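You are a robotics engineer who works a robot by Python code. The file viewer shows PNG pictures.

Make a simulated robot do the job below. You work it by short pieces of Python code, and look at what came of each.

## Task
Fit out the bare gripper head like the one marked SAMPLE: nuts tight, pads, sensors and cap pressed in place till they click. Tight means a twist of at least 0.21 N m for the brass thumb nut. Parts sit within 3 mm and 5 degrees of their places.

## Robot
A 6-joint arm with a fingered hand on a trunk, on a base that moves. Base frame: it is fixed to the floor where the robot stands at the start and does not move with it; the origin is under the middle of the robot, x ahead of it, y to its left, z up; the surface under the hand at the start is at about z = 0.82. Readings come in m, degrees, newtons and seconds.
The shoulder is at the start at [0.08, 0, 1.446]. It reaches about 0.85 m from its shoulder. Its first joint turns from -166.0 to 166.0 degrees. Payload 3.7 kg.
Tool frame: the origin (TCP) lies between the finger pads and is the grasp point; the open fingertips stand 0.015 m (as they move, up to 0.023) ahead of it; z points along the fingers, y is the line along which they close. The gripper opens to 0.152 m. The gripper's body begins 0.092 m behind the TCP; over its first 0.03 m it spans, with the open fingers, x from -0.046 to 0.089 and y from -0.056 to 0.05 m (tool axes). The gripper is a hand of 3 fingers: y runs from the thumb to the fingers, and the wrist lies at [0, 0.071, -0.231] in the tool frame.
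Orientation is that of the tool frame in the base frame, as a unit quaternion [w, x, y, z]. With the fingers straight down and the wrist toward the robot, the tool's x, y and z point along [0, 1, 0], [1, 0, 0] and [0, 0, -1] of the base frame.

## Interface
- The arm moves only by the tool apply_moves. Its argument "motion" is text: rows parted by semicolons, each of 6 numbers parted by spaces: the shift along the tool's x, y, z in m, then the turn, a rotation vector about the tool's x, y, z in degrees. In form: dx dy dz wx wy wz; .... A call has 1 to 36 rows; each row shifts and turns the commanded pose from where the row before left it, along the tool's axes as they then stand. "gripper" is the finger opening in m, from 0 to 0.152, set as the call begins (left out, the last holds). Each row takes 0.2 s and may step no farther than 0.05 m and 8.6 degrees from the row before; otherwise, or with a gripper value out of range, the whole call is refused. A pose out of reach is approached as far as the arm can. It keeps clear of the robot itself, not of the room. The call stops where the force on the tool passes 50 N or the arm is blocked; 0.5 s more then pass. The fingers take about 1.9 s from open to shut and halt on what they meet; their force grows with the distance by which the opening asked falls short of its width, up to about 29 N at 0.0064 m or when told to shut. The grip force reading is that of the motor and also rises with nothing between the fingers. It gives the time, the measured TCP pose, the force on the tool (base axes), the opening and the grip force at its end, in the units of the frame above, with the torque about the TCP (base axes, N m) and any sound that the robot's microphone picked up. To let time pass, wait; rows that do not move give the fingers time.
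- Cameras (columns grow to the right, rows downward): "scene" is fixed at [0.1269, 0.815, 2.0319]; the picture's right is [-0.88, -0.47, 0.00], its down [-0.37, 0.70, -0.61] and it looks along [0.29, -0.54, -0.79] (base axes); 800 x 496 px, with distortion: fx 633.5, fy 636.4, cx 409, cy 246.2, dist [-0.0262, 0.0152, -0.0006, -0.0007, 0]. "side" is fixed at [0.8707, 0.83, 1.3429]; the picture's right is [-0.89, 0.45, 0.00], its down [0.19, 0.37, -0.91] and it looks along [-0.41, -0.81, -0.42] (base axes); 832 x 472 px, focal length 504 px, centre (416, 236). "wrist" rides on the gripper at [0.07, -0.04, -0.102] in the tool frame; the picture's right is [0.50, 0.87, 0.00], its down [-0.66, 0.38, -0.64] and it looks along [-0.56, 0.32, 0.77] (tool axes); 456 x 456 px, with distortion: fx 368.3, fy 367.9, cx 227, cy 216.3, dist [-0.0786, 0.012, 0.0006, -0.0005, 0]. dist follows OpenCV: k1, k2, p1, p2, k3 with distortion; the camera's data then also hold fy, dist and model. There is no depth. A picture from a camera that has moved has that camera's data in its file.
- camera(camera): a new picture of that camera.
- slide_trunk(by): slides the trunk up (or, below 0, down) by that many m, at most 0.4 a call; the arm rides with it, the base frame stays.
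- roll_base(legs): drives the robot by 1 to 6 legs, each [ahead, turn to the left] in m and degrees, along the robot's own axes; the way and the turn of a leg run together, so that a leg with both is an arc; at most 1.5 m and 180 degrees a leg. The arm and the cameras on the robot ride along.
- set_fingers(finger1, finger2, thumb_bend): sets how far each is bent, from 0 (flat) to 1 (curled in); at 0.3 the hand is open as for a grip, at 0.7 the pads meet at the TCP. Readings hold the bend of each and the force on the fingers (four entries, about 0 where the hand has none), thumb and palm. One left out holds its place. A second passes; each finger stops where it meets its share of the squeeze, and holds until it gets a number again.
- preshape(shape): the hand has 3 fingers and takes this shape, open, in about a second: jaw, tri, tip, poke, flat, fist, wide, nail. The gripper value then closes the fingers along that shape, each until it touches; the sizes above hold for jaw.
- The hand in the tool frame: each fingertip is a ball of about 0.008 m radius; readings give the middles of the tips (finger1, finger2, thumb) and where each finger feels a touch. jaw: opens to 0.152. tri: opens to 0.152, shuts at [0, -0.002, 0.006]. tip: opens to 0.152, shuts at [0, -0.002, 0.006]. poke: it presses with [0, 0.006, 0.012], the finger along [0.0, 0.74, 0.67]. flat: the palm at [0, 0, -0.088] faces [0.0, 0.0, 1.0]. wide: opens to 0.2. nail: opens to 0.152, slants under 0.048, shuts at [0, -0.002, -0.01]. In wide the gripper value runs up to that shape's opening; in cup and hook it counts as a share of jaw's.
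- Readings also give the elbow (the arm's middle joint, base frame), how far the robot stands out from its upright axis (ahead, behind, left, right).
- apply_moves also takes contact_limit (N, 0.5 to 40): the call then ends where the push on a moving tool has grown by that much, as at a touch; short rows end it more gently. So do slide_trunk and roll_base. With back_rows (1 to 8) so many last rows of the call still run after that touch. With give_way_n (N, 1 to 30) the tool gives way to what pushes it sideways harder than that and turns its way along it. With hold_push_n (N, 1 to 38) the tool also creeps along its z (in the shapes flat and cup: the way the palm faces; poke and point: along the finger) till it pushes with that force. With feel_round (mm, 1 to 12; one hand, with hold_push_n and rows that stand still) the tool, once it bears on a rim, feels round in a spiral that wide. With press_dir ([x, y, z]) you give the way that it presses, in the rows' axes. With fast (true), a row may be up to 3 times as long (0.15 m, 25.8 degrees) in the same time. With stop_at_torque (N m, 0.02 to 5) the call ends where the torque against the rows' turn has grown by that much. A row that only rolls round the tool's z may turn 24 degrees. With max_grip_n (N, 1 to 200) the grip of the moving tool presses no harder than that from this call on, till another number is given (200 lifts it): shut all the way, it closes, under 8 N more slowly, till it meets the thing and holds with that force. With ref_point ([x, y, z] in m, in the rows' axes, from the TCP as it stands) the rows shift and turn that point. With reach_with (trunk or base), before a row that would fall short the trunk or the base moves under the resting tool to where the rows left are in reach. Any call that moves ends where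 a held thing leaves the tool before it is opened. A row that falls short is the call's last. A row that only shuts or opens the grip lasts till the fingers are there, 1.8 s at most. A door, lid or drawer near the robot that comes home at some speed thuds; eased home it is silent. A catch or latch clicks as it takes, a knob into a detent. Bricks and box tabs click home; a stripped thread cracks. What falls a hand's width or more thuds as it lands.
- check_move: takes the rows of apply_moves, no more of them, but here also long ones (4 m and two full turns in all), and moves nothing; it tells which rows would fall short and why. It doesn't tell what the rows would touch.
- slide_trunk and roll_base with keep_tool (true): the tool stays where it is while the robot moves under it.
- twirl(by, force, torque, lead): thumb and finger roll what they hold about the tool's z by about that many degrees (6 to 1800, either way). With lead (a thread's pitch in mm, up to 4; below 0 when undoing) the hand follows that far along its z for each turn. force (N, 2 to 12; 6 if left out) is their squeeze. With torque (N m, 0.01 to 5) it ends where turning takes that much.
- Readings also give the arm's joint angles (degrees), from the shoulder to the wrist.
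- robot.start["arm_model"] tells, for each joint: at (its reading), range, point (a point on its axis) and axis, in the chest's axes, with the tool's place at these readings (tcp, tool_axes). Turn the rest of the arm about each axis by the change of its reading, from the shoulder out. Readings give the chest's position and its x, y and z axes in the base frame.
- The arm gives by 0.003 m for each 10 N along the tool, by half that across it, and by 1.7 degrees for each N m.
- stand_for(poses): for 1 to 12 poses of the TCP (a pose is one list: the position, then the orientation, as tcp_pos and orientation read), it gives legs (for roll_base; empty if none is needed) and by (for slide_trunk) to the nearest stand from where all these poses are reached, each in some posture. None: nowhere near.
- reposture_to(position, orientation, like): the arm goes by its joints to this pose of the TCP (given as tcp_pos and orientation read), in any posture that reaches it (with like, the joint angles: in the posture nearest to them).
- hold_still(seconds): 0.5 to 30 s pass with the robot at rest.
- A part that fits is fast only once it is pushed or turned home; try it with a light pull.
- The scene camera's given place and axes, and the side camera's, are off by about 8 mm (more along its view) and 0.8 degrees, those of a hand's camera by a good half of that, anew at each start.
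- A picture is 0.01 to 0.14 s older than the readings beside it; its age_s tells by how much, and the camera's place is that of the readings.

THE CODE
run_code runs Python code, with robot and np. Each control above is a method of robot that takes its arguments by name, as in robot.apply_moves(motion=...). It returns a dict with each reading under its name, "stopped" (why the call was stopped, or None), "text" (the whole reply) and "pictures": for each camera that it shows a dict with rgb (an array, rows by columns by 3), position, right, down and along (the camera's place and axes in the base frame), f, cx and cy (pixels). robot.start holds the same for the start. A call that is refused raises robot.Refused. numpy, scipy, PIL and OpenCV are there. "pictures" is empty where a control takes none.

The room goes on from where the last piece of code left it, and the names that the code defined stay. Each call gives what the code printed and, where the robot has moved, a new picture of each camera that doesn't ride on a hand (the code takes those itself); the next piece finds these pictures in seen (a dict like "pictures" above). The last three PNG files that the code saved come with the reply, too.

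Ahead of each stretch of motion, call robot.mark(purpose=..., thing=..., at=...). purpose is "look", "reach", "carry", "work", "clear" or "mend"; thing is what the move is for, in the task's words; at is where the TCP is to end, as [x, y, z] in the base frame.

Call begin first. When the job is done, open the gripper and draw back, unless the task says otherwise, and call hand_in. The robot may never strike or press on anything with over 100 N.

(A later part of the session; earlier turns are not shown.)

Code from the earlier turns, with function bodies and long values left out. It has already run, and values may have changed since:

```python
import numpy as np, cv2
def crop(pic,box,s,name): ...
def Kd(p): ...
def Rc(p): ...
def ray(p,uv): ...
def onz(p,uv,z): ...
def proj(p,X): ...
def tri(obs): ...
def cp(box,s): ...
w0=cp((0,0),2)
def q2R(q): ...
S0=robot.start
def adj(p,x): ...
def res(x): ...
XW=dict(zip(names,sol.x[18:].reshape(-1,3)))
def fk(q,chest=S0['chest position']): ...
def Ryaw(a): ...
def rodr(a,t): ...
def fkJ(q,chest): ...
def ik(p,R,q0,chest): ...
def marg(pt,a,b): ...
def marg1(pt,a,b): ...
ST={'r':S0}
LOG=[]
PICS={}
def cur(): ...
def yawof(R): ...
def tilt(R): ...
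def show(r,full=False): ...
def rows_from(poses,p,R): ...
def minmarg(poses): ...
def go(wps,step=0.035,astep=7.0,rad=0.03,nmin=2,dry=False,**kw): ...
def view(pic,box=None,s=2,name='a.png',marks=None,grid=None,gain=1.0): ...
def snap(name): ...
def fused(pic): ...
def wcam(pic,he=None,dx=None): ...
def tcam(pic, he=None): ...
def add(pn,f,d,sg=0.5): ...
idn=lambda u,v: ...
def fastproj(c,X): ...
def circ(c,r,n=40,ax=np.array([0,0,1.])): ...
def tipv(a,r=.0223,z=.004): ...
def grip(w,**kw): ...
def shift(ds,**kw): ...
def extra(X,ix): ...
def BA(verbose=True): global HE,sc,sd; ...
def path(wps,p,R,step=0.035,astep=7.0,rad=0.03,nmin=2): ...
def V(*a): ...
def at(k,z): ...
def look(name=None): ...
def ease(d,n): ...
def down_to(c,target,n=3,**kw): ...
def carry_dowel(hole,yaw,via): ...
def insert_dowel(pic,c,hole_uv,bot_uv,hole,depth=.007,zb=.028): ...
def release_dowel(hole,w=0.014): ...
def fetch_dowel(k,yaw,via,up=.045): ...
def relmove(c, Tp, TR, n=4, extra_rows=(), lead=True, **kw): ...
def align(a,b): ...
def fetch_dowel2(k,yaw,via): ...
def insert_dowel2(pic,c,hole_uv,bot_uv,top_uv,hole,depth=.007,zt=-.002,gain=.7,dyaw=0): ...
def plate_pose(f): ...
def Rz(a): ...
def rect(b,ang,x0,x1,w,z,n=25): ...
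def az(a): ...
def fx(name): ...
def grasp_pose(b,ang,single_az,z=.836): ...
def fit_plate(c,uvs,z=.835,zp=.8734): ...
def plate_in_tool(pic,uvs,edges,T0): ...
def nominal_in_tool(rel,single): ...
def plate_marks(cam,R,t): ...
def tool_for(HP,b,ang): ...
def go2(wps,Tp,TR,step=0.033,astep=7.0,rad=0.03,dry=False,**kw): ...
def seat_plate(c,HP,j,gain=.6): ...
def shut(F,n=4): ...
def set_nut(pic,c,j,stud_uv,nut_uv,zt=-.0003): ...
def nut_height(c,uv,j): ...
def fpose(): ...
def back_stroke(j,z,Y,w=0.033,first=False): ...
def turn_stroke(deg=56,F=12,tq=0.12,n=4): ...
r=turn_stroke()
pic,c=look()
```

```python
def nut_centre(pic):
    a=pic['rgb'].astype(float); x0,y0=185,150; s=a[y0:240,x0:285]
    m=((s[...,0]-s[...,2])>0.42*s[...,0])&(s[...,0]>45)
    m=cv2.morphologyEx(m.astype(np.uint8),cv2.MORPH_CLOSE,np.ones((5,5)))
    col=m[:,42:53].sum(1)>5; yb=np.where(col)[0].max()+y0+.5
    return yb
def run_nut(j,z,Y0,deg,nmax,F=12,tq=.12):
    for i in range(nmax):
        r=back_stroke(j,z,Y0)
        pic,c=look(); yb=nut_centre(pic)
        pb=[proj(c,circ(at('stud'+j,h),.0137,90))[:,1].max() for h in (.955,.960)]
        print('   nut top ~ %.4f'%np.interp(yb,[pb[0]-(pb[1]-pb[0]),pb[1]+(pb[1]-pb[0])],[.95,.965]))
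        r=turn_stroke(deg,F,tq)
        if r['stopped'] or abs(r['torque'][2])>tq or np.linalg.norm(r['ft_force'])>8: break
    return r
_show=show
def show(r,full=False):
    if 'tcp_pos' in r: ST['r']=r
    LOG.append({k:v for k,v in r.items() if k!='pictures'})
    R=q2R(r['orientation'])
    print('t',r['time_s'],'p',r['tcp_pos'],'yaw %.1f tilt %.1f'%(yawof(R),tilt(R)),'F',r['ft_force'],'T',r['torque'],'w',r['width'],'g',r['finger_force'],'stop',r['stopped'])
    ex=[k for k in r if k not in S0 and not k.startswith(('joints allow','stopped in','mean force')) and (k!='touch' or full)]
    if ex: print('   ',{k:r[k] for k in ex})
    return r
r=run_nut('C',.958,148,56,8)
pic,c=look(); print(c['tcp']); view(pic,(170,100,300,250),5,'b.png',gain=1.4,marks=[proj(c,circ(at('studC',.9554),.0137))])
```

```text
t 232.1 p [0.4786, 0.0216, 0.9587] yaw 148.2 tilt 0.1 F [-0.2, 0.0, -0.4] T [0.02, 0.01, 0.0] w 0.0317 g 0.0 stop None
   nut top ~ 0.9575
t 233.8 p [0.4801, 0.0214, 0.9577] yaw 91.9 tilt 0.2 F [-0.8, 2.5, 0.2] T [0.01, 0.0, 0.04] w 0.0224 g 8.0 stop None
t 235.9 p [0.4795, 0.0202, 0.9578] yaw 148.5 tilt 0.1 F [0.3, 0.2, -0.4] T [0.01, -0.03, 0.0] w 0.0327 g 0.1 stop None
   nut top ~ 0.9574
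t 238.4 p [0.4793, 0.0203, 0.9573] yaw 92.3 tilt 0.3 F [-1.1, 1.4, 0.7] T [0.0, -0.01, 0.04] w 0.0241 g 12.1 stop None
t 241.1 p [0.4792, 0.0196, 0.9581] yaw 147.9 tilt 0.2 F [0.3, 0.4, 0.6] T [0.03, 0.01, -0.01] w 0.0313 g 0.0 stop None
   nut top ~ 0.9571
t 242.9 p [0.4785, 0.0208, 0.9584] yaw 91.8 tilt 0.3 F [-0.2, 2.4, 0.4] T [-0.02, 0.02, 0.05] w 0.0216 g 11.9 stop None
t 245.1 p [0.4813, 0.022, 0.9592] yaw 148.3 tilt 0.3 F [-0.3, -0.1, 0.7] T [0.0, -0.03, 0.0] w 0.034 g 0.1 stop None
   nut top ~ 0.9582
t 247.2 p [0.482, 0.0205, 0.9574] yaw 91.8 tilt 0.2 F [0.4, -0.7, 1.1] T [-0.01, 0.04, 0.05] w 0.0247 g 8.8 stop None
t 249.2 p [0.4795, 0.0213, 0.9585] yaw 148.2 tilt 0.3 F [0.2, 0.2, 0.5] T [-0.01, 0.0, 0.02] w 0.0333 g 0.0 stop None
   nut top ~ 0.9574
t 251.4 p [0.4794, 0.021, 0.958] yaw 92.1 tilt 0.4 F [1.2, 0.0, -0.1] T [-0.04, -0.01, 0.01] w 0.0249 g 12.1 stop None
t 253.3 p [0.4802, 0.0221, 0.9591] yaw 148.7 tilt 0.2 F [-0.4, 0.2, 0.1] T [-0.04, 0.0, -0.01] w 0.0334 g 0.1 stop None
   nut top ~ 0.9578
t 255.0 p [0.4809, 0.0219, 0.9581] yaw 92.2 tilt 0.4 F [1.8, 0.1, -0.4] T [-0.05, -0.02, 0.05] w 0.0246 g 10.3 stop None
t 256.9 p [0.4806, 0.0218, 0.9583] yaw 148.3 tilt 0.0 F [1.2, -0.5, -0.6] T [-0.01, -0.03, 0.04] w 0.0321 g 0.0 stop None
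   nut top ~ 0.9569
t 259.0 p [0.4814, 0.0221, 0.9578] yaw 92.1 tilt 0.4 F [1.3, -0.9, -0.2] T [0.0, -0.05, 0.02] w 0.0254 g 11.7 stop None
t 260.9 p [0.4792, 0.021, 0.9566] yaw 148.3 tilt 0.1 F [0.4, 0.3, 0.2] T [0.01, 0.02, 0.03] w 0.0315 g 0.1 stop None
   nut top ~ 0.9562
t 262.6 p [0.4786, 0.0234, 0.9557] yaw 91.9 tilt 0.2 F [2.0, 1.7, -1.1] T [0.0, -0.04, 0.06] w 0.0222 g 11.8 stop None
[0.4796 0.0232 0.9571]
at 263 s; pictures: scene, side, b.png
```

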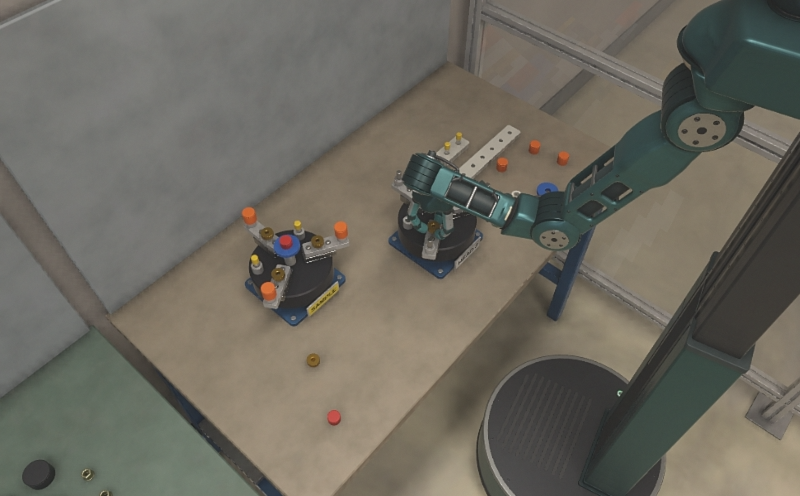

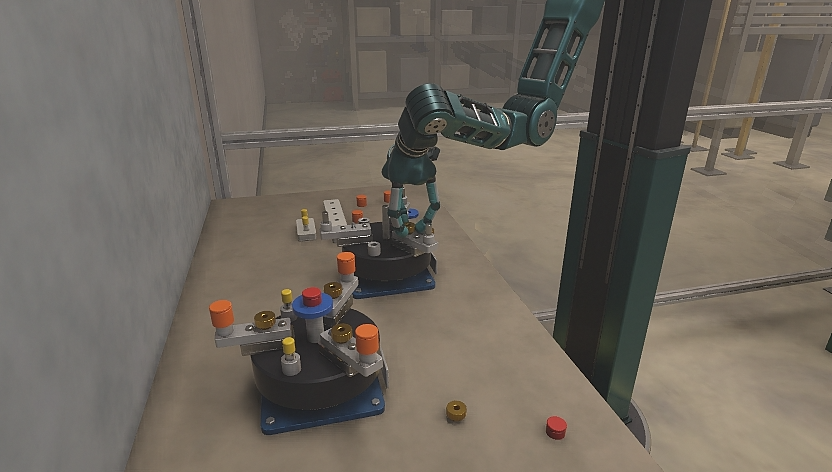

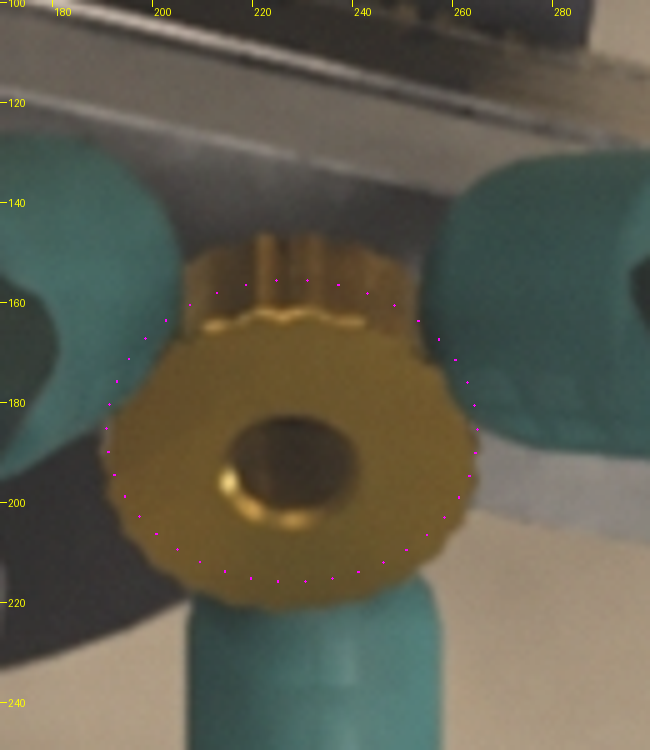

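```python
r=run_nut('C',.9575,148,56,8)
pic,c=look(); print(c['tcp']); view(pic,(170,100,300,250),5,'b.png',gain=1.4,marks=[proj(c,circ(at('studC',.9554),.0137))])
```

```text
t 264.9 p [0.4788, 0.019, 0.9586] yaw 148.4 tilt 0.1 F [-0.2, 0.0, 0.3] T [0.01, 0.0, -0.01] w 0.0333 g 0.1 stop None
   nut top ~ 0.9572
t 266.6 p [0.4777, 0.0222, 0.9562] yaw 91.9 tilt 0.3 F [-2.9, 3.9, 0.5] T [-0.01, -0.01, 0.04] w 0.0238 g 12.0 stop None
t 269.5 p [0.4814, 0.0193, 0.9586] yaw 148.4 tilt 0.3 F [0.3, 0.5, -1.2] T [-0.01, -0.02, 0.01] w 0.0341 g 0.1 stop None
   nut top ~ 0.9573
t 271.4 p [0.4795, 0.0192, 0.9578] yaw 92.2 tilt 0.3 F [-3.8, 0.7, -0.4] T [-0.01, 0.03, 0.02] w 0.0236 g 11.8 stop None
t 273.2 p [0.4813, 0.0189, 0.9586] yaw 148.4 tilt 0.2 F [0.0, 0.6, 0.0] T [0.0, 0.04, -0.06] w 0.0343 g 0.0 stop None
   nut top ~ 0.9552
t 275.4 p [0.4814, 0.0207, 0.9575] yaw 91.9 tilt 0.2 F [-1.4, -1.1, 0.5] T [0.01, -0.02, 0.03] w 0.0251 g 8.8 stop None
t 277.4 p [0.4814, 0.0218, 0.9573] yaw 148.3 tilt 0.2 F [1.1, -0.3, -0.4] T [-0.01, 0.01, 0.04] w 0.0331 g 0.1 stop None
   nut top ~ 0.9561
t 279.5 p [0.4816, 0.0214, 0.9568] yaw 92.1 tilt 0.1 F [0.1, -1.2, -0.2] T [0.01, -0.01, 0.01] w 0.0243 g 8.3 stop None
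t 281.5 p [0.4802, 0.0217, 0.9568] yaw 148.4 tilt 0.2 F [-1.2, -0.1, -0.1] T [0.03, -0.01, -0.02] w 0.0328 g 0.0 stop None
   nut top ~ 0.9564
t 283.2 p [0.4805, 0.0214, 0.9563] yaw 91.9 tilt 0.2 F [1.7, 1.5, 0.2] T [0.02, -0.02, 0.04] w 0.0229 g 11.5 stop None
t 285.4 p [0.4799, 0.0212, 0.9577] yaw 148.4 tilt 0.4 F [0.1, 0.6, 0.2] T [0.02, 0.01, 0.0] w 0.0313 g 0.0 stop None
   nut top ~ 0.9556
t 287.2 p [0.4789, 0.0219, 0.9577] yaw 92.2 tilt 0.3 F [2.1, 1.0, 0.5] T [-0.05, -0.01, 0.03] w 0.0221 g 11.9 stop None
t 289.4 p [0.4812, 0.0211, 0.9582] yaw 148.3 tilt 0.2 F [0.0, -0.1, 0.5] T [0.01, 0.0, -0.01] w 0.0321 g 0.0 stop None
   nut top ~ 0.9558
t 292.1 p [0.4794, 0.0212, 0.9575] yaw 91.9 tilt 0.1 F [-1.9, -0.1, -3.5] T [-0.01, 0.04, 0.0] w 0.022 g 11.9 stop None
t 294.7 p [0.4805, 0.0198, 0.9582] yaw 148.0 tilt 0.0 F [-0.5, 0.0, -0.5] T [0.01, -0.02, -0.02] w 0.0337 g 0.2 stop None
   nut top ~ 0.9550
t 296.8 p [0.4796, 0.0213, 0.9585] yaw 91.8 tilt 0.1 F [-0.6, 1.8, -0.2] T [-0.03, -0.01, 0.01] w 0.0241 g 12.1 stop None
[0.4795 0.0212 0.9579]
at 297 s; pictures: scene, side, b.png
```

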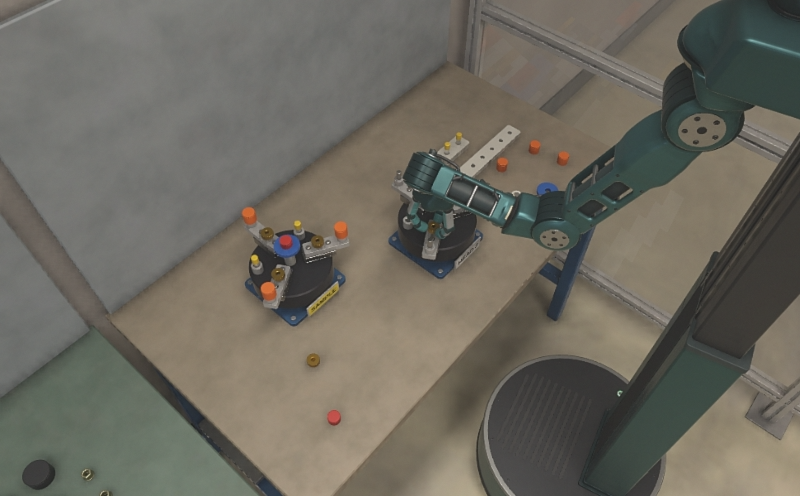

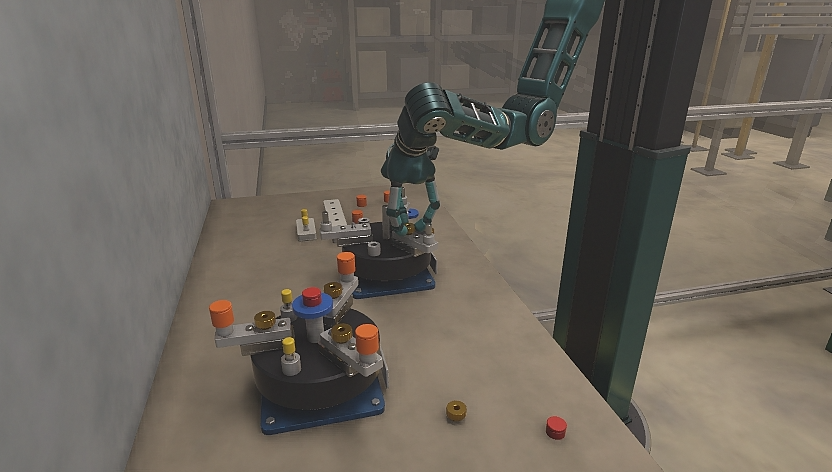

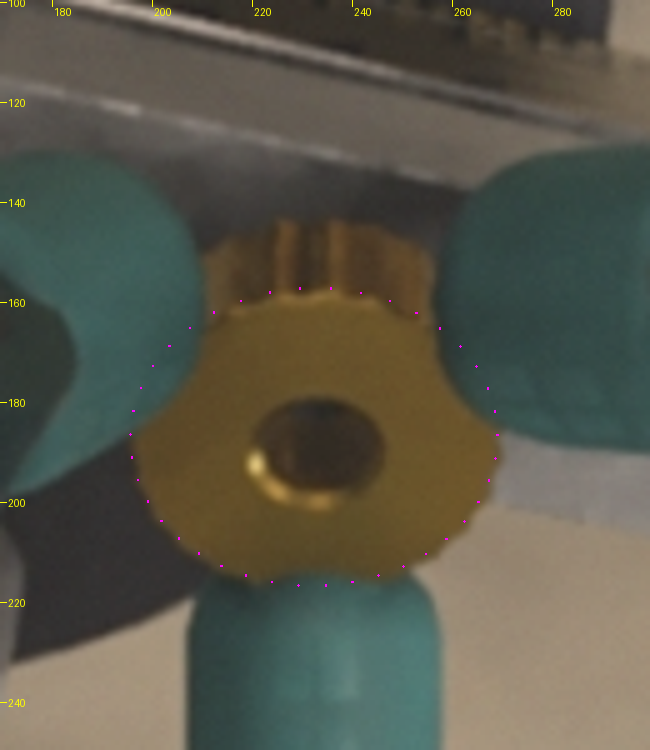

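```python
r=run_nut('C',.9568,148,56,6)
print(r['finger forces'])
pic,c=look(); print(c['tcp']); view(pic,(170,100,300,250),5,'b.png',gain=1.4,marks=[proj(c,circ(at('studC',.9554),.0137))])
```

```text
t 299.1 p [0.4815, 0.0205, 0.9559] yaw 148.3 tilt 0.2 F [-0.7, 0.2, -0.7] T [0.0, 0.02, -0.02] w 0.0328 g 0.0 stop None
   nut top ~ 0.9545
t 301.1 p [0.4797, 0.0198, 0.9558] yaw 91.9 tilt 0.1 F [-1.7, -0.8, -0.3] T [0.02, 0.02, 0.06] w 0.0246 g 11.7 stop None
t 303.1 p [0.481, 0.0192, 0.9573] yaw 148.4 tilt 0.3 F [0.6, 0.4, -0.7] T [-0.01, -0.03, 0.02] w 0.034 g 0.0 stop None
   nut top ~ 0.9542
t 305.1 p [0.4812, 0.0203, 0.9569] yaw 92.3 tilt 0.4 F [-2.2, -3.1, 0.5] T [-0.01, 0.0, -0.01] w 0.0257 g 11.6 stop None
t 307.1 p [0.482, 0.0228, 0.9556] yaw 148.3 tilt 0.2 F [-0.4, -0.6, 0.5] T [0.02, 0.0, 0.0] w 0.0333 g 0.1 stop None
   nut top ~ 0.9549
t 309.1 p [0.4816, 0.0226, 0.9553] yaw 91.9 tilt 0.5 F [2.3, -1.1, -0.6] T [-0.01, 0.01, 0.04] w 0.0249 g 10.0 stop None
t 311.1 p [0.4789, 0.0209, 0.9574] yaw 148.5 tilt 0.0 F [-0.2, -0.4, 0.1] T [-0.02, -0.01, 0.02] w 0.0316 g 0.0 stop None
   nut top ~ 0.9542
t 312.8 p [0.4781, 0.022, 0.9565] yaw 92.1 tilt 0.2 F [-0.7, 2.5, 0.2] T [-0.02, 0.01, 0.03] w 0.0227 g 8.6 stop None
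t 315.0 p [0.4808, 0.0201, 0.9558] yaw 148.4 tilt 0.2 F [1.4, 0.1, -0.1] T [0.02, 0.01, 0.0] w 0.0325 g 0.0 stop None
   nut top ~ 0.9542
t 316.7 p [0.48, 0.0201, 0.9563] yaw 91.9 tilt 0.2 F [-1.9, 0.3, -0.7] T [-0.03, 0.01, 0.01] w 0.0235 g 11.9 stop None
t 318.8 p [0.4807, 0.0226, 0.9568] yaw 148.5 tilt 0.1 F [0.1, -0.1, -0.4] T [0.0, 0.02, -0.01] w 0.0329 g 0.0 stop None
   nut top ~ 0.9546
t 320.5 p [0.4809, 0.0215, 0.9554] yaw 92.4 tilt 0.1 F [-0.7, 0.8, -0.9] T [-0.02, -0.02, 0.1] w 0.0239 g 10.7 stop None
[7.5, 6.6, 0.0, 0.1, 8.7, 0.1]
[0.4809 0.0221 0.9567]
at 320 s; pictures: scene, side, b.png
```

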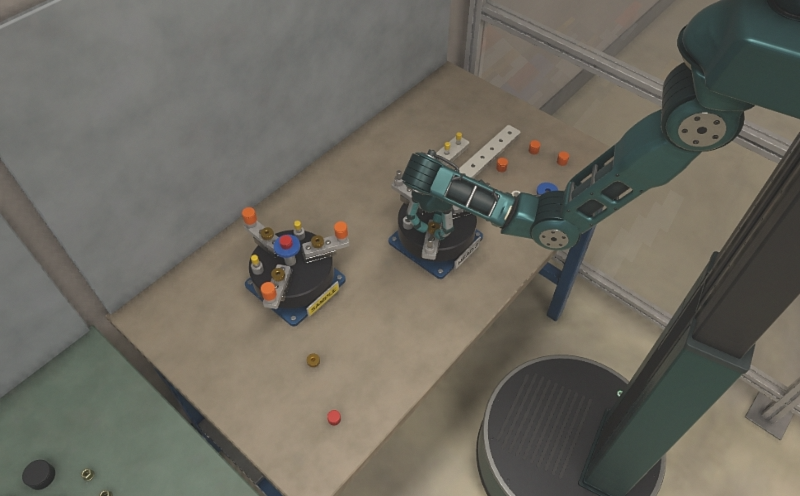

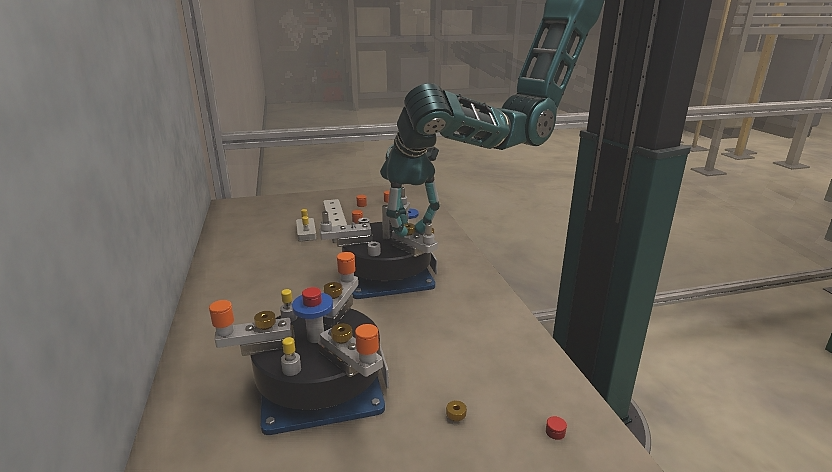

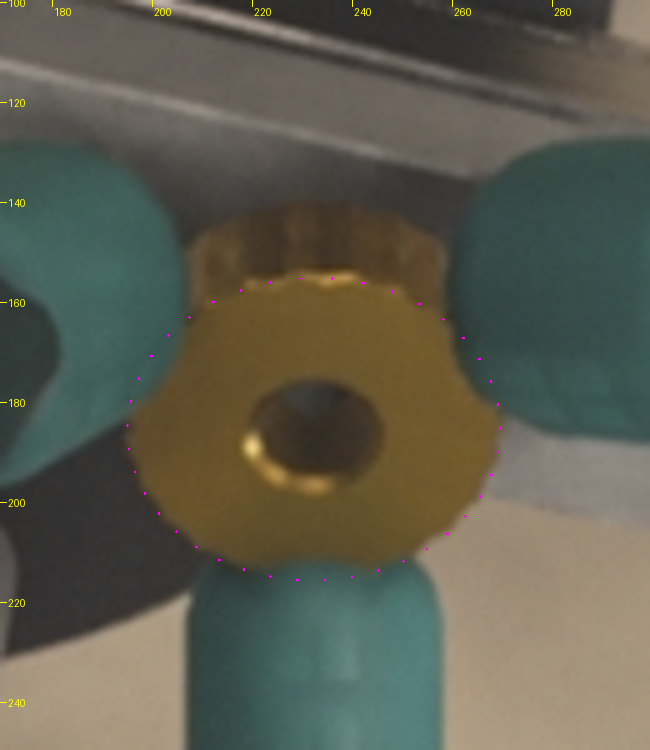

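```python
r=back_stroke('C',.9563,146)
def tighten(F=25,tq=.27,step=2.5,n=20):
    rows=['0 0 0 0 0 0']*3+['0 0 0 0 0 %.2f'%step]*n
    r=show(robot.apply_moves(motion=';'.join(rows),gripper=0.0,max_grip_n=F,stop_at_torque=tq),True); print(r['finger forces'],r['fingertips']); return r
r=tighten()
pic,c=look(); print(c['tcp']); view(pic,(170,100,300,250),5,'b.png',gain=1.4,marks=[proj(c,circ(at('studC',.9554),.0137))])
```

```text
t 322.7 p [0.4792, 0.0219, 0.9567] yaw 145.9 tilt 0.4 F [0.2, -0.4, 0.2] T [-0.01, 0.0, -0.02] w 0.0317 g 0.0 stop None
t 328.9 p [0.4809, 0.0216, 0.9567] yaw 120.9 tilt 0.4 F [-0.1, 1.0, -0.1] T [-0.08, 0.04, 0.18] w 0.0239 g 25.5 stop stopped in row 14: the torque grew by the amount asked; the commanded pose is now the measured one
    {'touch': [[0.0131, 0.0064, 0.0064], [-0.0112, 0.007, 0.0051], [0.0009, -0.0139, 0.0057]]}
[23.6, 20.5, 0.0, 0.1, 24.9, 0.0] [[0.0161, 0.0108, 0.0063], [-0.0162, 0.0094, 0.0056], [0.0002, -0.0182, 0.0061]]
[0.4809 0.0219 0.9568]
at 329 s; pictures: scene, side, b.png
```

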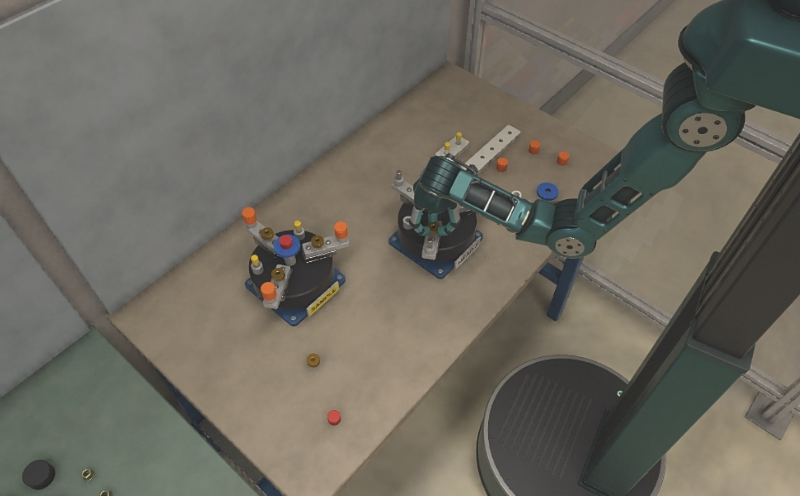

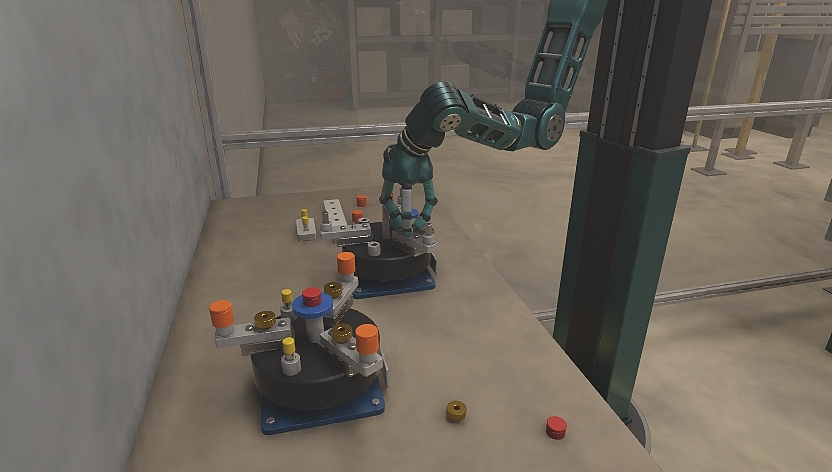

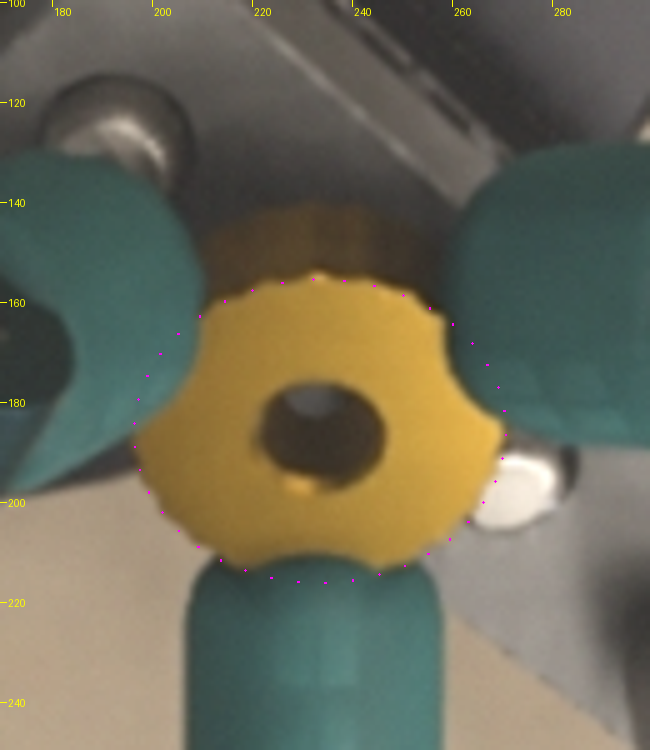

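```python
def nudge(deg):
    r=show(robot.apply_moves(motion='0 0 0 0 0 %.2f;0 0 0 0 0 %.2f'%(deg/2,deg/2))); return r
r=nudge(5)
if r['torque'][2]<.27: r=nudge(4)
print(r['finger forces'])
```

```text
t 329.8 p [0.481, 0.0216, 0.9566] yaw 116.0 tilt 0.5 F [-0.1, 0.5, -0.5] T [-0.04, 0.02, 0.31] w 0.0239 g 24.9 stop None
[23.7, 20.4, 0.0, 0.0, 25.8, 0.1]
at 330 s; pictures: scene, side
```

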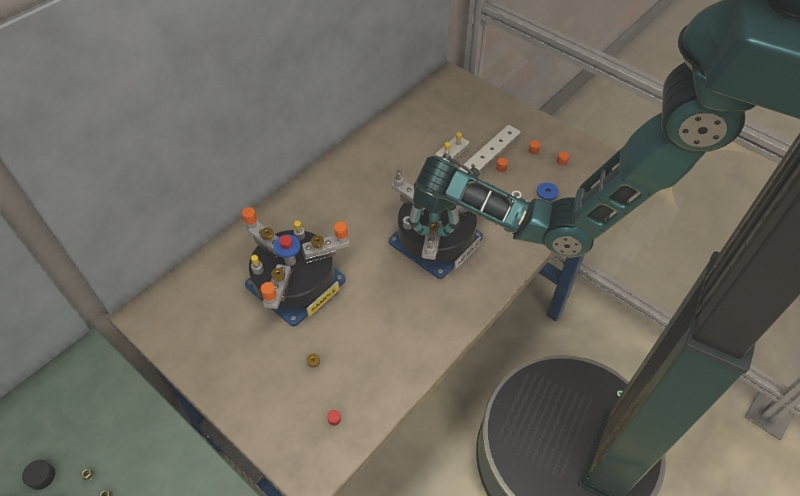

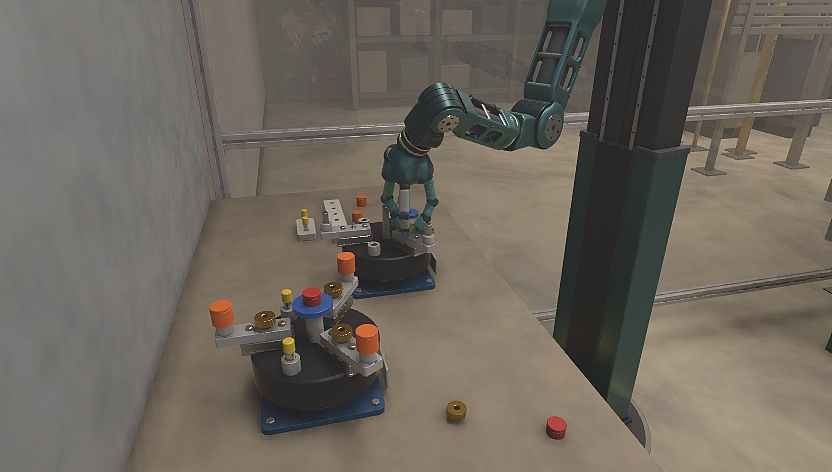

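```python
robot.mark(purpose='clear',thing='brass thumb nut',at=list(at('studC',1.01)))
r=grip(0.042)
robot.mark(purpose='reach',thing='brass thumb nut',at=list(XW['nut1']))
p,R=cur()
r=go([(p+[0,0,.065],117),(V(.52,.2,1.05),155),(at('nut1',1.067),189)],rad=[.02,.05],step=.035)
r=show(robot.slide_trunk(by=-0.19))
pic,c=look(); print(pic['name'],XW['nut1']-c['tcp'],minmarg([(XW['nut1'],Ryaw(189))]))
view(pic,name='a.png',marks=[proj(c,circ(XW['nut1'],.0137)),proj(c,circ(XW['cap'],.013))],gain=1.1)
view(pic,(170,80,300,200),6,'b.png',gain=1.1,marks=[proj(c,circ(XW['nut1'],.0137)),proj(c,circ(XW['nut1'],.005))])
```

```text
t 331.0 p [0.4809, 0.0215, 0.9565] yaw 115.5 tilt 0.5 F [0.0, -0.3, 0.5] T [-0.01, 0.04, -0.03] w 0.0417 g 0.0 stop None
t 334.8 p [0.5766, 0.3742, 1.0678] yaw 188.9 tilt 0.2 F [-0.5, -1.0, -0.5] T [-0.02, -0.03, -0.02] w 0.0417 g 0.2 stop None
t 337.6 p [0.578, 0.374, 0.8797] yaw 188.9 tilt 0.3 F [-0.5, 0.3, 0.4] T [0.0, -0.02, -0.01] w 0.0417 g 0.1 stop None
w92 [-0.0003  0.0001 -0.0416] [25]
at 338 s; pictures: scene, side, a.png, b.png
```

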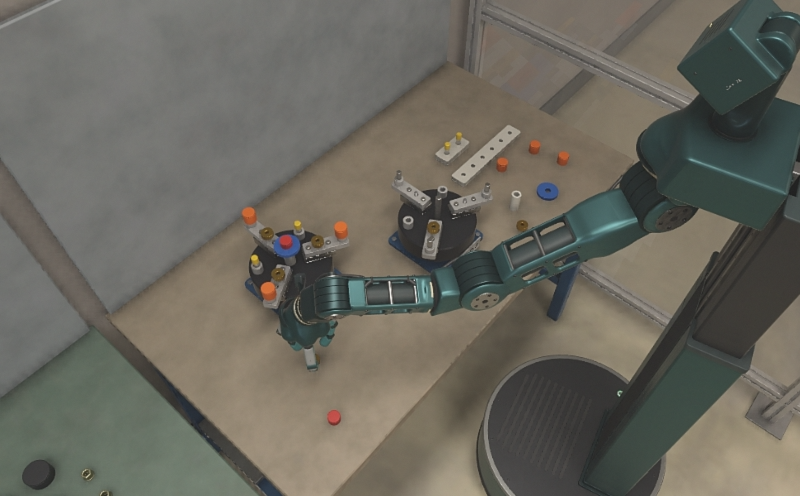

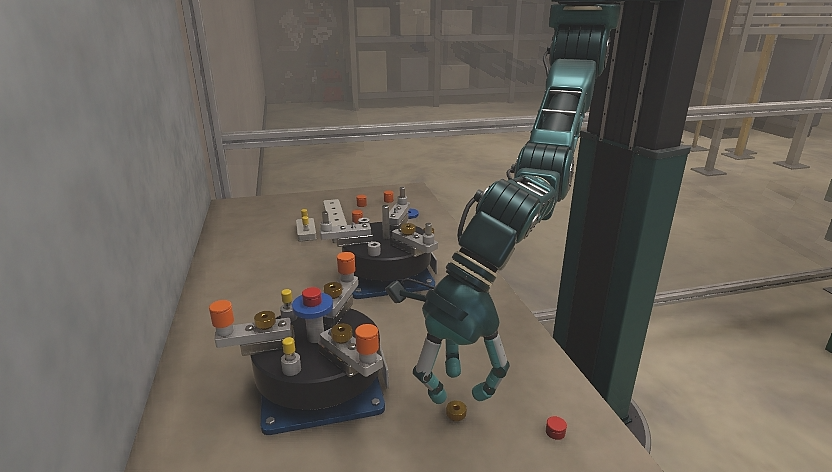

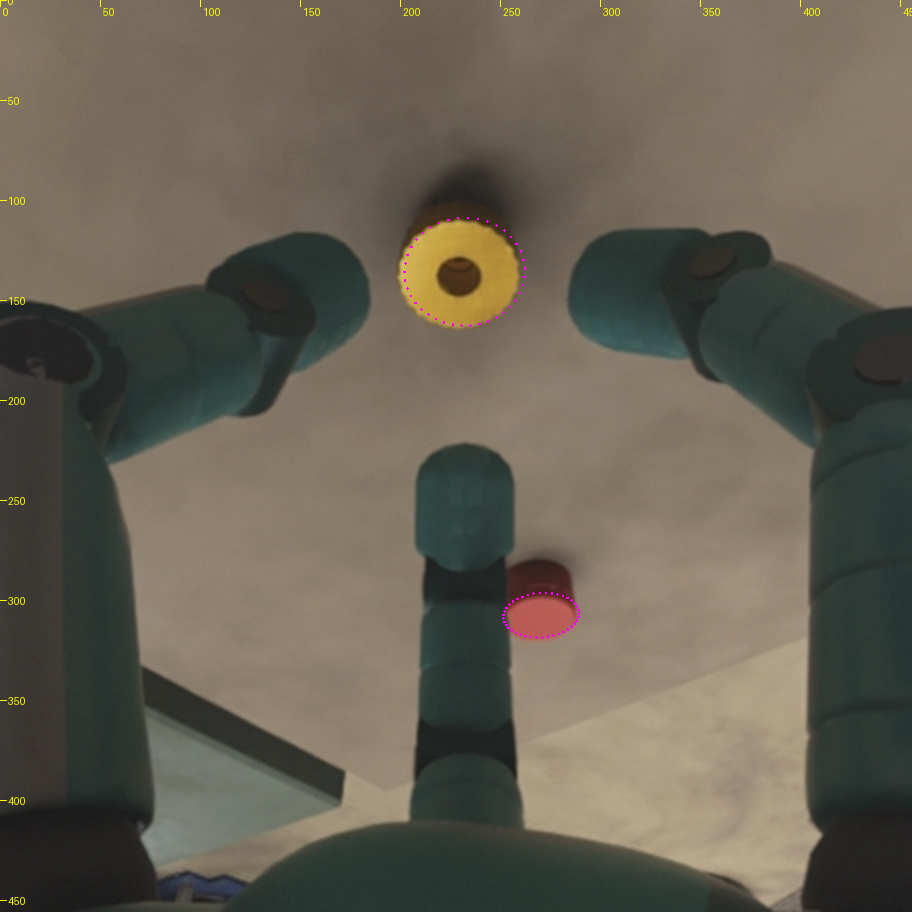

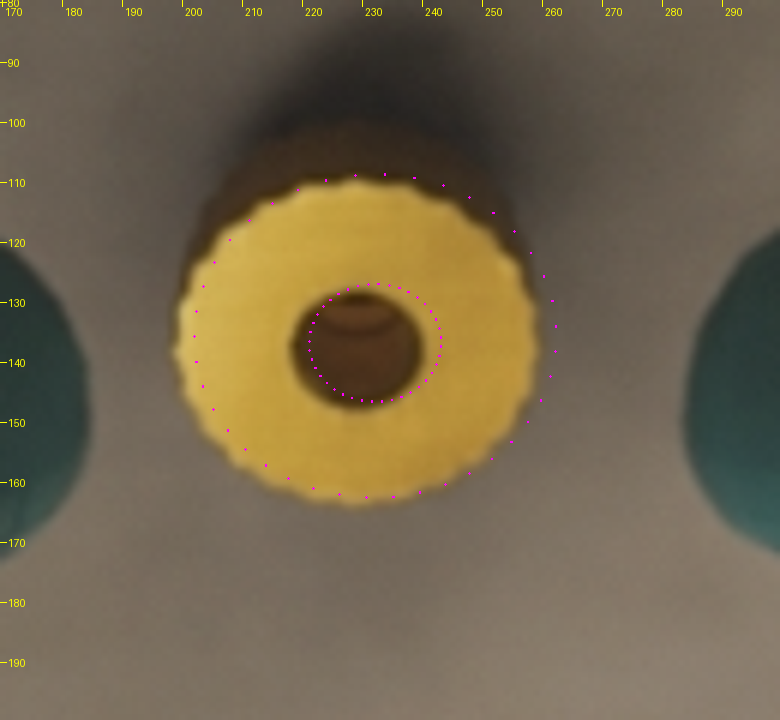

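```python
uv=cp((170,80),6)(357,349)
add(pic['name'],idn,{'nut1':uv},0.3); add(pic['name'],w0,{'cap':(540,617)},0.7)
N=onz(c,uv,XW['nut1'][2]); print(N)
r=down_to(c,N+[0,0,.0005],4)
r=shut(12,2)
assert r['finger_force']>7
robot.mark(purpose='carry',thing='brass thumb nut',at=list(at('studA',.961)))
r=show(robot.slide_trunk(by=0.2))
r=go([(V(.56,.12,1.03),152),(at('studA',1.02),147),(at('studA',.993),147)],rad=[.05,.015],step=.035)
pic,c=look(); print(pic['name'],XW['studA']-c['tcp'],r['chest position'])
view(pic,(170,80,300,230),6,'b.png',gain=1.2,marks=[proj(c,circ(XW['studA'],.0032)),proj(c,circ(at('studA',.9378),.0054))])
print(minmarg([(at('studA',.9585),Ryaw(a)) for a in (148,130,110,90,80,70,66)]))
```

```text
[0.5786 0.3765 0.8386]
t 338.6 p [0.5772, 0.3743, 0.8364] yaw 188.9 tilt 0.2 F [0.1, 0.5, 0.6] T [-0.02, 0.0, 0.0] w 0.0417 g 0.0 stop None
t 340.2 p [0.5773, 0.3744, 0.8363] yaw 188.9 tilt 0.2 F [0.1, 0.3, -0.6] T [0.01, -0.03, 0.0] w 0.0221 g 12.5 stop None
[[0.0172, 0.0106, 0.0065], [-0.0186, 0.0091, 0.0062], [0.0002, -0.019, 0.006]] [10.6, 10.5, 0.0, 0.0, 10.8, 0.1]
t 343.2 p [0.5773, 0.3754, 1.0369] yaw 188.9 tilt 0.2 F [0.3, 0.1, -1.4] T [0.05, -0.04, 0.05] w 0.0221 g 12.1 stop None
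t 347.1 p [0.5641, -0.0539, 0.9925] yaw 147.0 tilt 0.1 F [0.6, 0.4, -1.3] T [-0.02, 0.01, -0.01] w 0.0232 g 12.2 stop None
w93 [ 0.0005 -0.0015 -0.0463] [-0.0011, 0.0005, 1.4549]
[22, 38, 28, 19, 14, 10, 9]
at 347 s; pictures: scene, side, b.png
```

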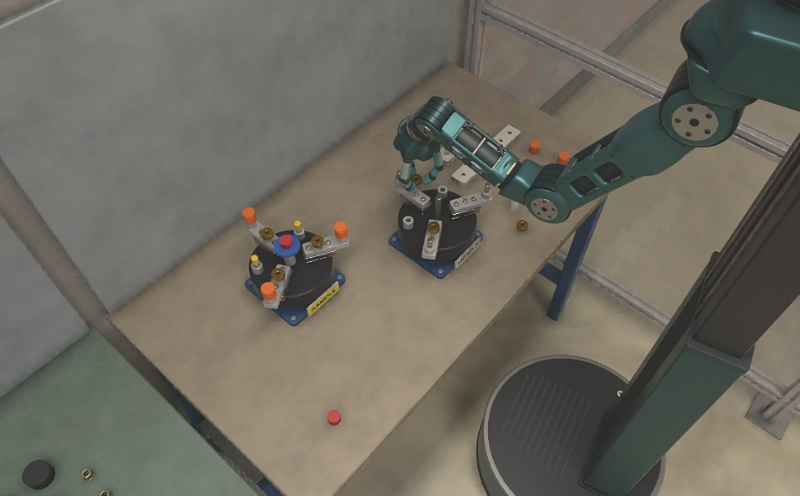

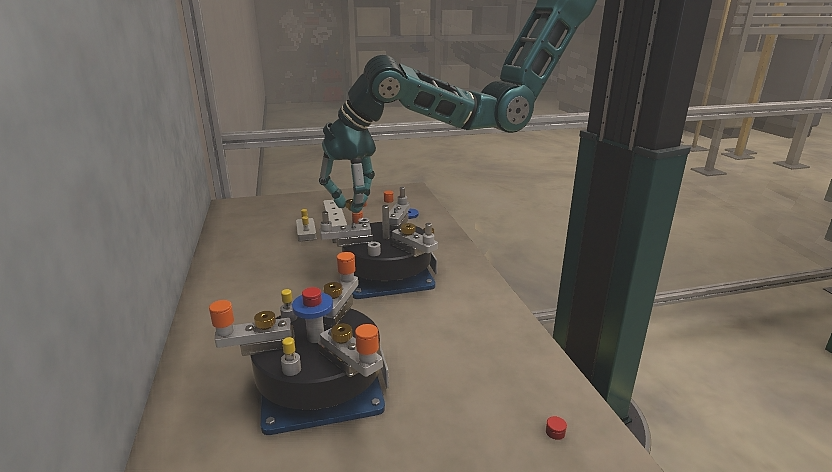

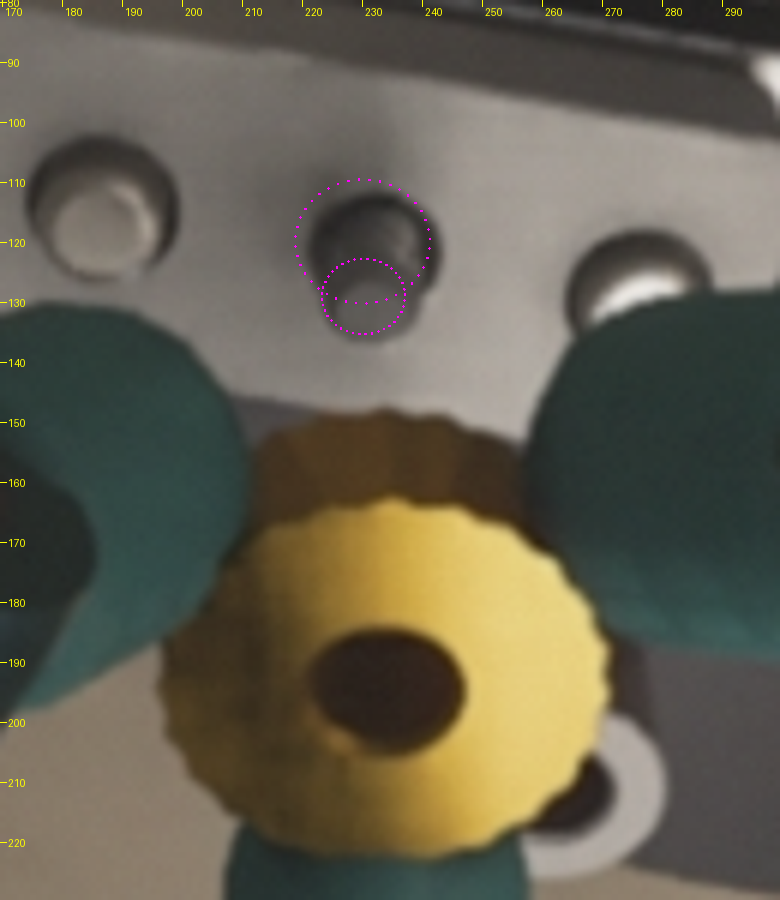

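```python
add(pic['name'],idn,{'studA':(231.1,130.6)},0.4)
SA=onz(c,(231.1,130.6),XW['studA'][2]); print(SA,XW['studA'])
r=set_nut(pic,c,'A',(231.1,130.6),(233.6,195.1),zt=-.0013)
pic,c=look(); print(c['tcp'])
view(pic,(170,100,300,250),5,'a.png',gain=1.2,marks=[proj(c,circ(at('studA',.9554),.0137))])
if r['stopped'] and c['tcp'][2]<.9615:
    robot.mark(purpose='work',thing='brass thumb nut',at=list(at('studA',.956)))
    r=show(robot.apply_moves(motion=';'.join(['0 0 0.0001 0 0 15.6']*5),stop_at_torque=.12))
    pic,c=look(); print(c['tcp'])
    view(pic,(170,100,300,250),5,'b.png',gain=1.2,marks=[proj(c,circ(at('studA',.9554),.0137))])
```

```text
[ 0.5643 -0.0544  0.9473] [ 0.5647 -0.0552  0.9473]
nut in tool [-0.0006  0.0008 -0.0013]
offset [ 0.0005 -0.0016 -0.027 ]
t 350.7 p [0.5666, -0.0576, 0.9579] yaw 147.0 tilt 0.1 F [-0.3, 0.3, 0.3] T [0.0, -0.03, 0.0] w 0.0228 g 11.8 stop stopped in row 14: the force on the tool changed by as much as was asked; the commanded pose now lies on the row's line, as far along as the tool got
[11.8, 11.4, 0.1, 0.0, 11.1, 0.1]
[ 0.5652 -0.0566  0.9582]
t 352.2 p [0.5646, -0.0574, 0.958] yaw 68.9 tilt 0.3 F [-1.0, 2.4, 0.5] T [-0.01, 0.03, 0.04] w 0.0228 g 11.6 stop None
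[ 0.564  -0.0563  0.9581]
at 352 s; pictures: scene, side, a.png, b.png
```

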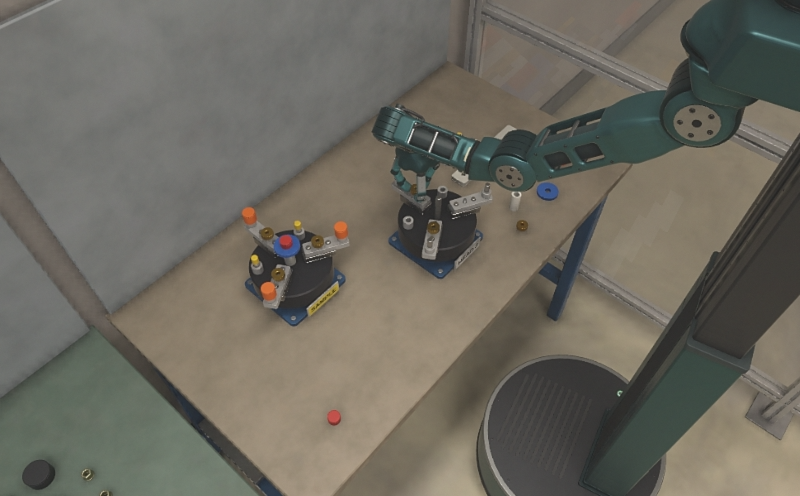

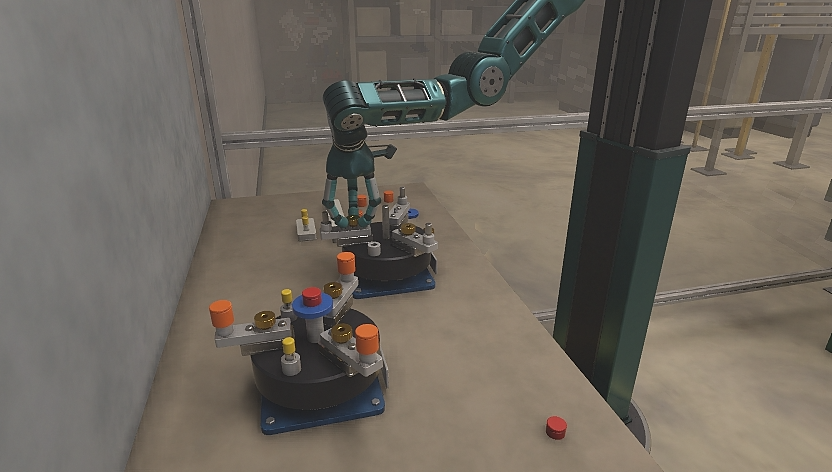

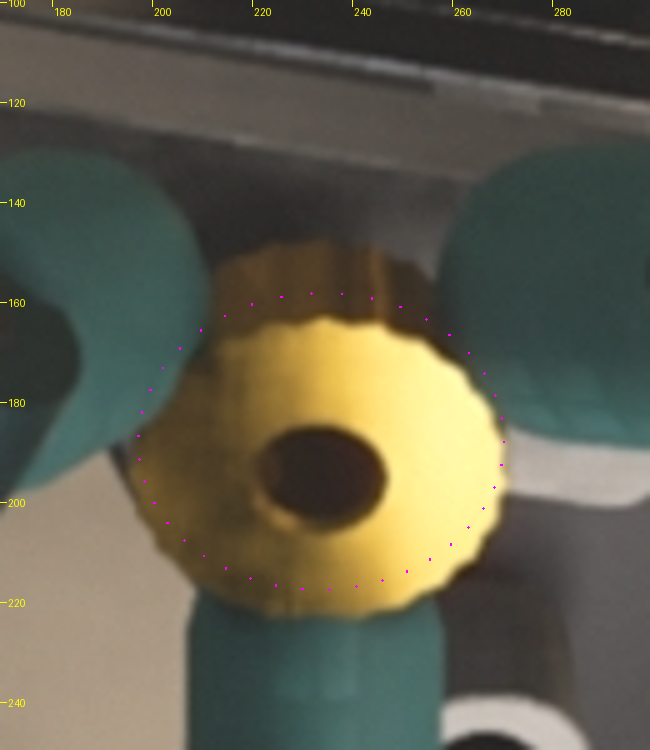

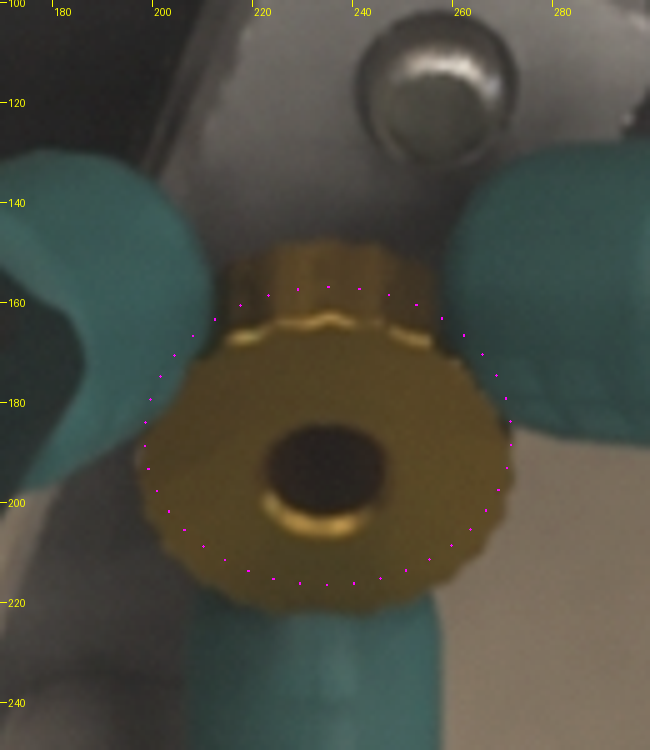

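```python
def back_stroke(j,z,Y,w=0.033):
    c=fpose(); p,R=c['tcp'],c['R']; d=at('stud'+j,z)-p; a=yawof(R)-Y
    n=int(np.ceil(abs(a)/21))
    rows=['0 0 0 0 0 0']+['0 0 0 0 0 %.2f'%(a/n)]*n
    d=np.where(np.abs(d)>.0007,d*.75,0)
    if np.any(d!=0): rows.append('%.5f %.5f %.5f 0 0 0'%tuple(Ryaw(Y).T@d))
    r=robot.apply_moves(motion=';'.join(rows),gripper=w); ST['r']=r; LOG.append({k:v for k,v in r.items() if k!='pictures'})
    assert r['stopped'] is None and np.linalg.norm(r['ft_force'])<4, r['text']
    return r
def run_nut(j,Y0,deg,nmax,F=12,tq=.11):
    for i in range(nmax):
        z=max(.9566,ZN[j]+.0003)
        r=back_stroke(j,z,Y0)
        pic,c=look(); yb=nut_centre(pic)
        pb=[proj(c,circ(at('stud'+j,h),.0137,90))[:,1].max() for h in (.955,.960)]
        print('nut top ~ %.4f (%.4f)'%(np.interp(yb,[pb[0]-(pb[1]-pb[0]),pb[1]+(pb[1]-pb[0])],[.95,.965]),ZN[j]),end='  ')
        r=turn_stroke(deg,F,tq,n=int(np.ceil(deg/16.5))); ZN[j]-=deg/360*.00125
        if r['stopped'] or abs(r['torque'][2])>.085 or np.linalg.norm(r['ft_force'])>8: break
    return r
ZN={'A':.9592}
r=run_nut('A',148,80,19)
print(r['finger forces'])
pic,c=look(); print(c['tcp']); view(pic,(170,100,300,250),5,'b.png',gain=1.4,marks=[proj(c,circ(at('studA',.9547),.0137))])
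```

```text
nut top ~ 0.9587 (0.9592)  t 356.8 p [0.5655, -0.0567, 0.9583] yaw 68.2 tilt 0.3 F [-2.8, -0.3, 0.3] T [0.01, -0.02, 0.07] w 0.024 g 12.2 stop None
nut top ~ 0.9594 (0.9589)  t 361.3 p [0.5655, -0.0568, 0.9596] yaw 68.0 tilt 0.3 F [-2.0, -1.3, 0.3] T [-0.03, 0.02, 0.06] w 0.0257 g 11.6 stop None
nut top ~ 0.9585 (0.9586)  t 365.4 p [0.5666, -0.056, 0.9575] yaw 67.5 tilt 0.6 F [5.5, -0.5, 0.6] T [0.0, 0.0, 0.07] w 0.0249 g 11.8 stop None
nut top ~ 0.9578 (0.9584)  t 370.7 p [0.5661, -0.0544, 0.9594] yaw 68.0 tilt 0.4 F [5.2, 0.4, 0.0] T [-0.02, -0.02, 0.01] w 0.0238 g 12.4 stop None
nut top ~ 0.9586 (0.9581)  t 375.7 p [0.566, -0.0544, 0.9564] yaw 68.0 tilt 0.4 F [3.8, 1.9, -0.6] T [0.07, -0.02, 0.03] w 0.0265 g 12.1 stop None
nut top ~ 0.9578 (0.9578)  t 380.4 p [0.5633, -0.0532, 0.9589] yaw 68.2 tilt 0.0 F [2.4, 6.2, -0.3] T [0.01, -0.05, 0.05] w 0.0234 g 11.8 stop None
nut top ~ 0.9565 (0.9575)  t 385.2 p [0.5628, -0.0542, 0.9572] yaw 68.0 tilt 0.3 F [0.6, 7.0, 0.1] T [0.04, 0.0, 0.03] w 0.0232 g 12.5 stop None
nut top ~ 0.9562 (0.9573)  t 389.9 p [0.5621, -0.0564, 0.9587] yaw 68.3 tilt 0.2 F [-5.2, 4.8, -0.1] T [0.03, 0.04, 0.04] w 0.0242 g 12.1 stop None
nut top ~ 0.9576 (0.9570)  t 395.7 p [0.5616, -0.0572, 0.9575] yaw 68.0 tilt 0.3 F [-4.1, 1.9, 0.0] T [0.03, 0.01, 0.03] w 0.0244 g 12.4 stop None
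nut top ~ 0.9569 (0.9567)  t 401.3 p [0.5644, -0.0601, 0.9563] yaw 68.0 tilt 0.4 F [-4.1, -4.7, -0.8] T [-0.01, 0.05, 0.05] w 0.0233 g 12.2 stop None
nut top ~ 0.9556 (0.9564)  t 406.9 p [0.5681, -0.0588, 0.9573] yaw 67.9 tilt 0.5 F [1.2, -5.4, -0.3] T [-0.04, 0.02, 0.07] w 0.0236 g 12.4 stop None
nut top ~ 0.9568 (0.9561)  t 412.2 p [0.5693, -0.053, 0.9577] yaw 67.9 tilt 0.7 F [9.0, -3.4, 0.3] T [-0.05, -0.07, 0.07] w 0.0254 g 11.4 stop None
[9.2, 9.7, 0.0, 0.1, 12.8, 0.0]
[ 0.5702 -0.0532  0.9581]
at 412 s; pictures: scene, side, b.png
```

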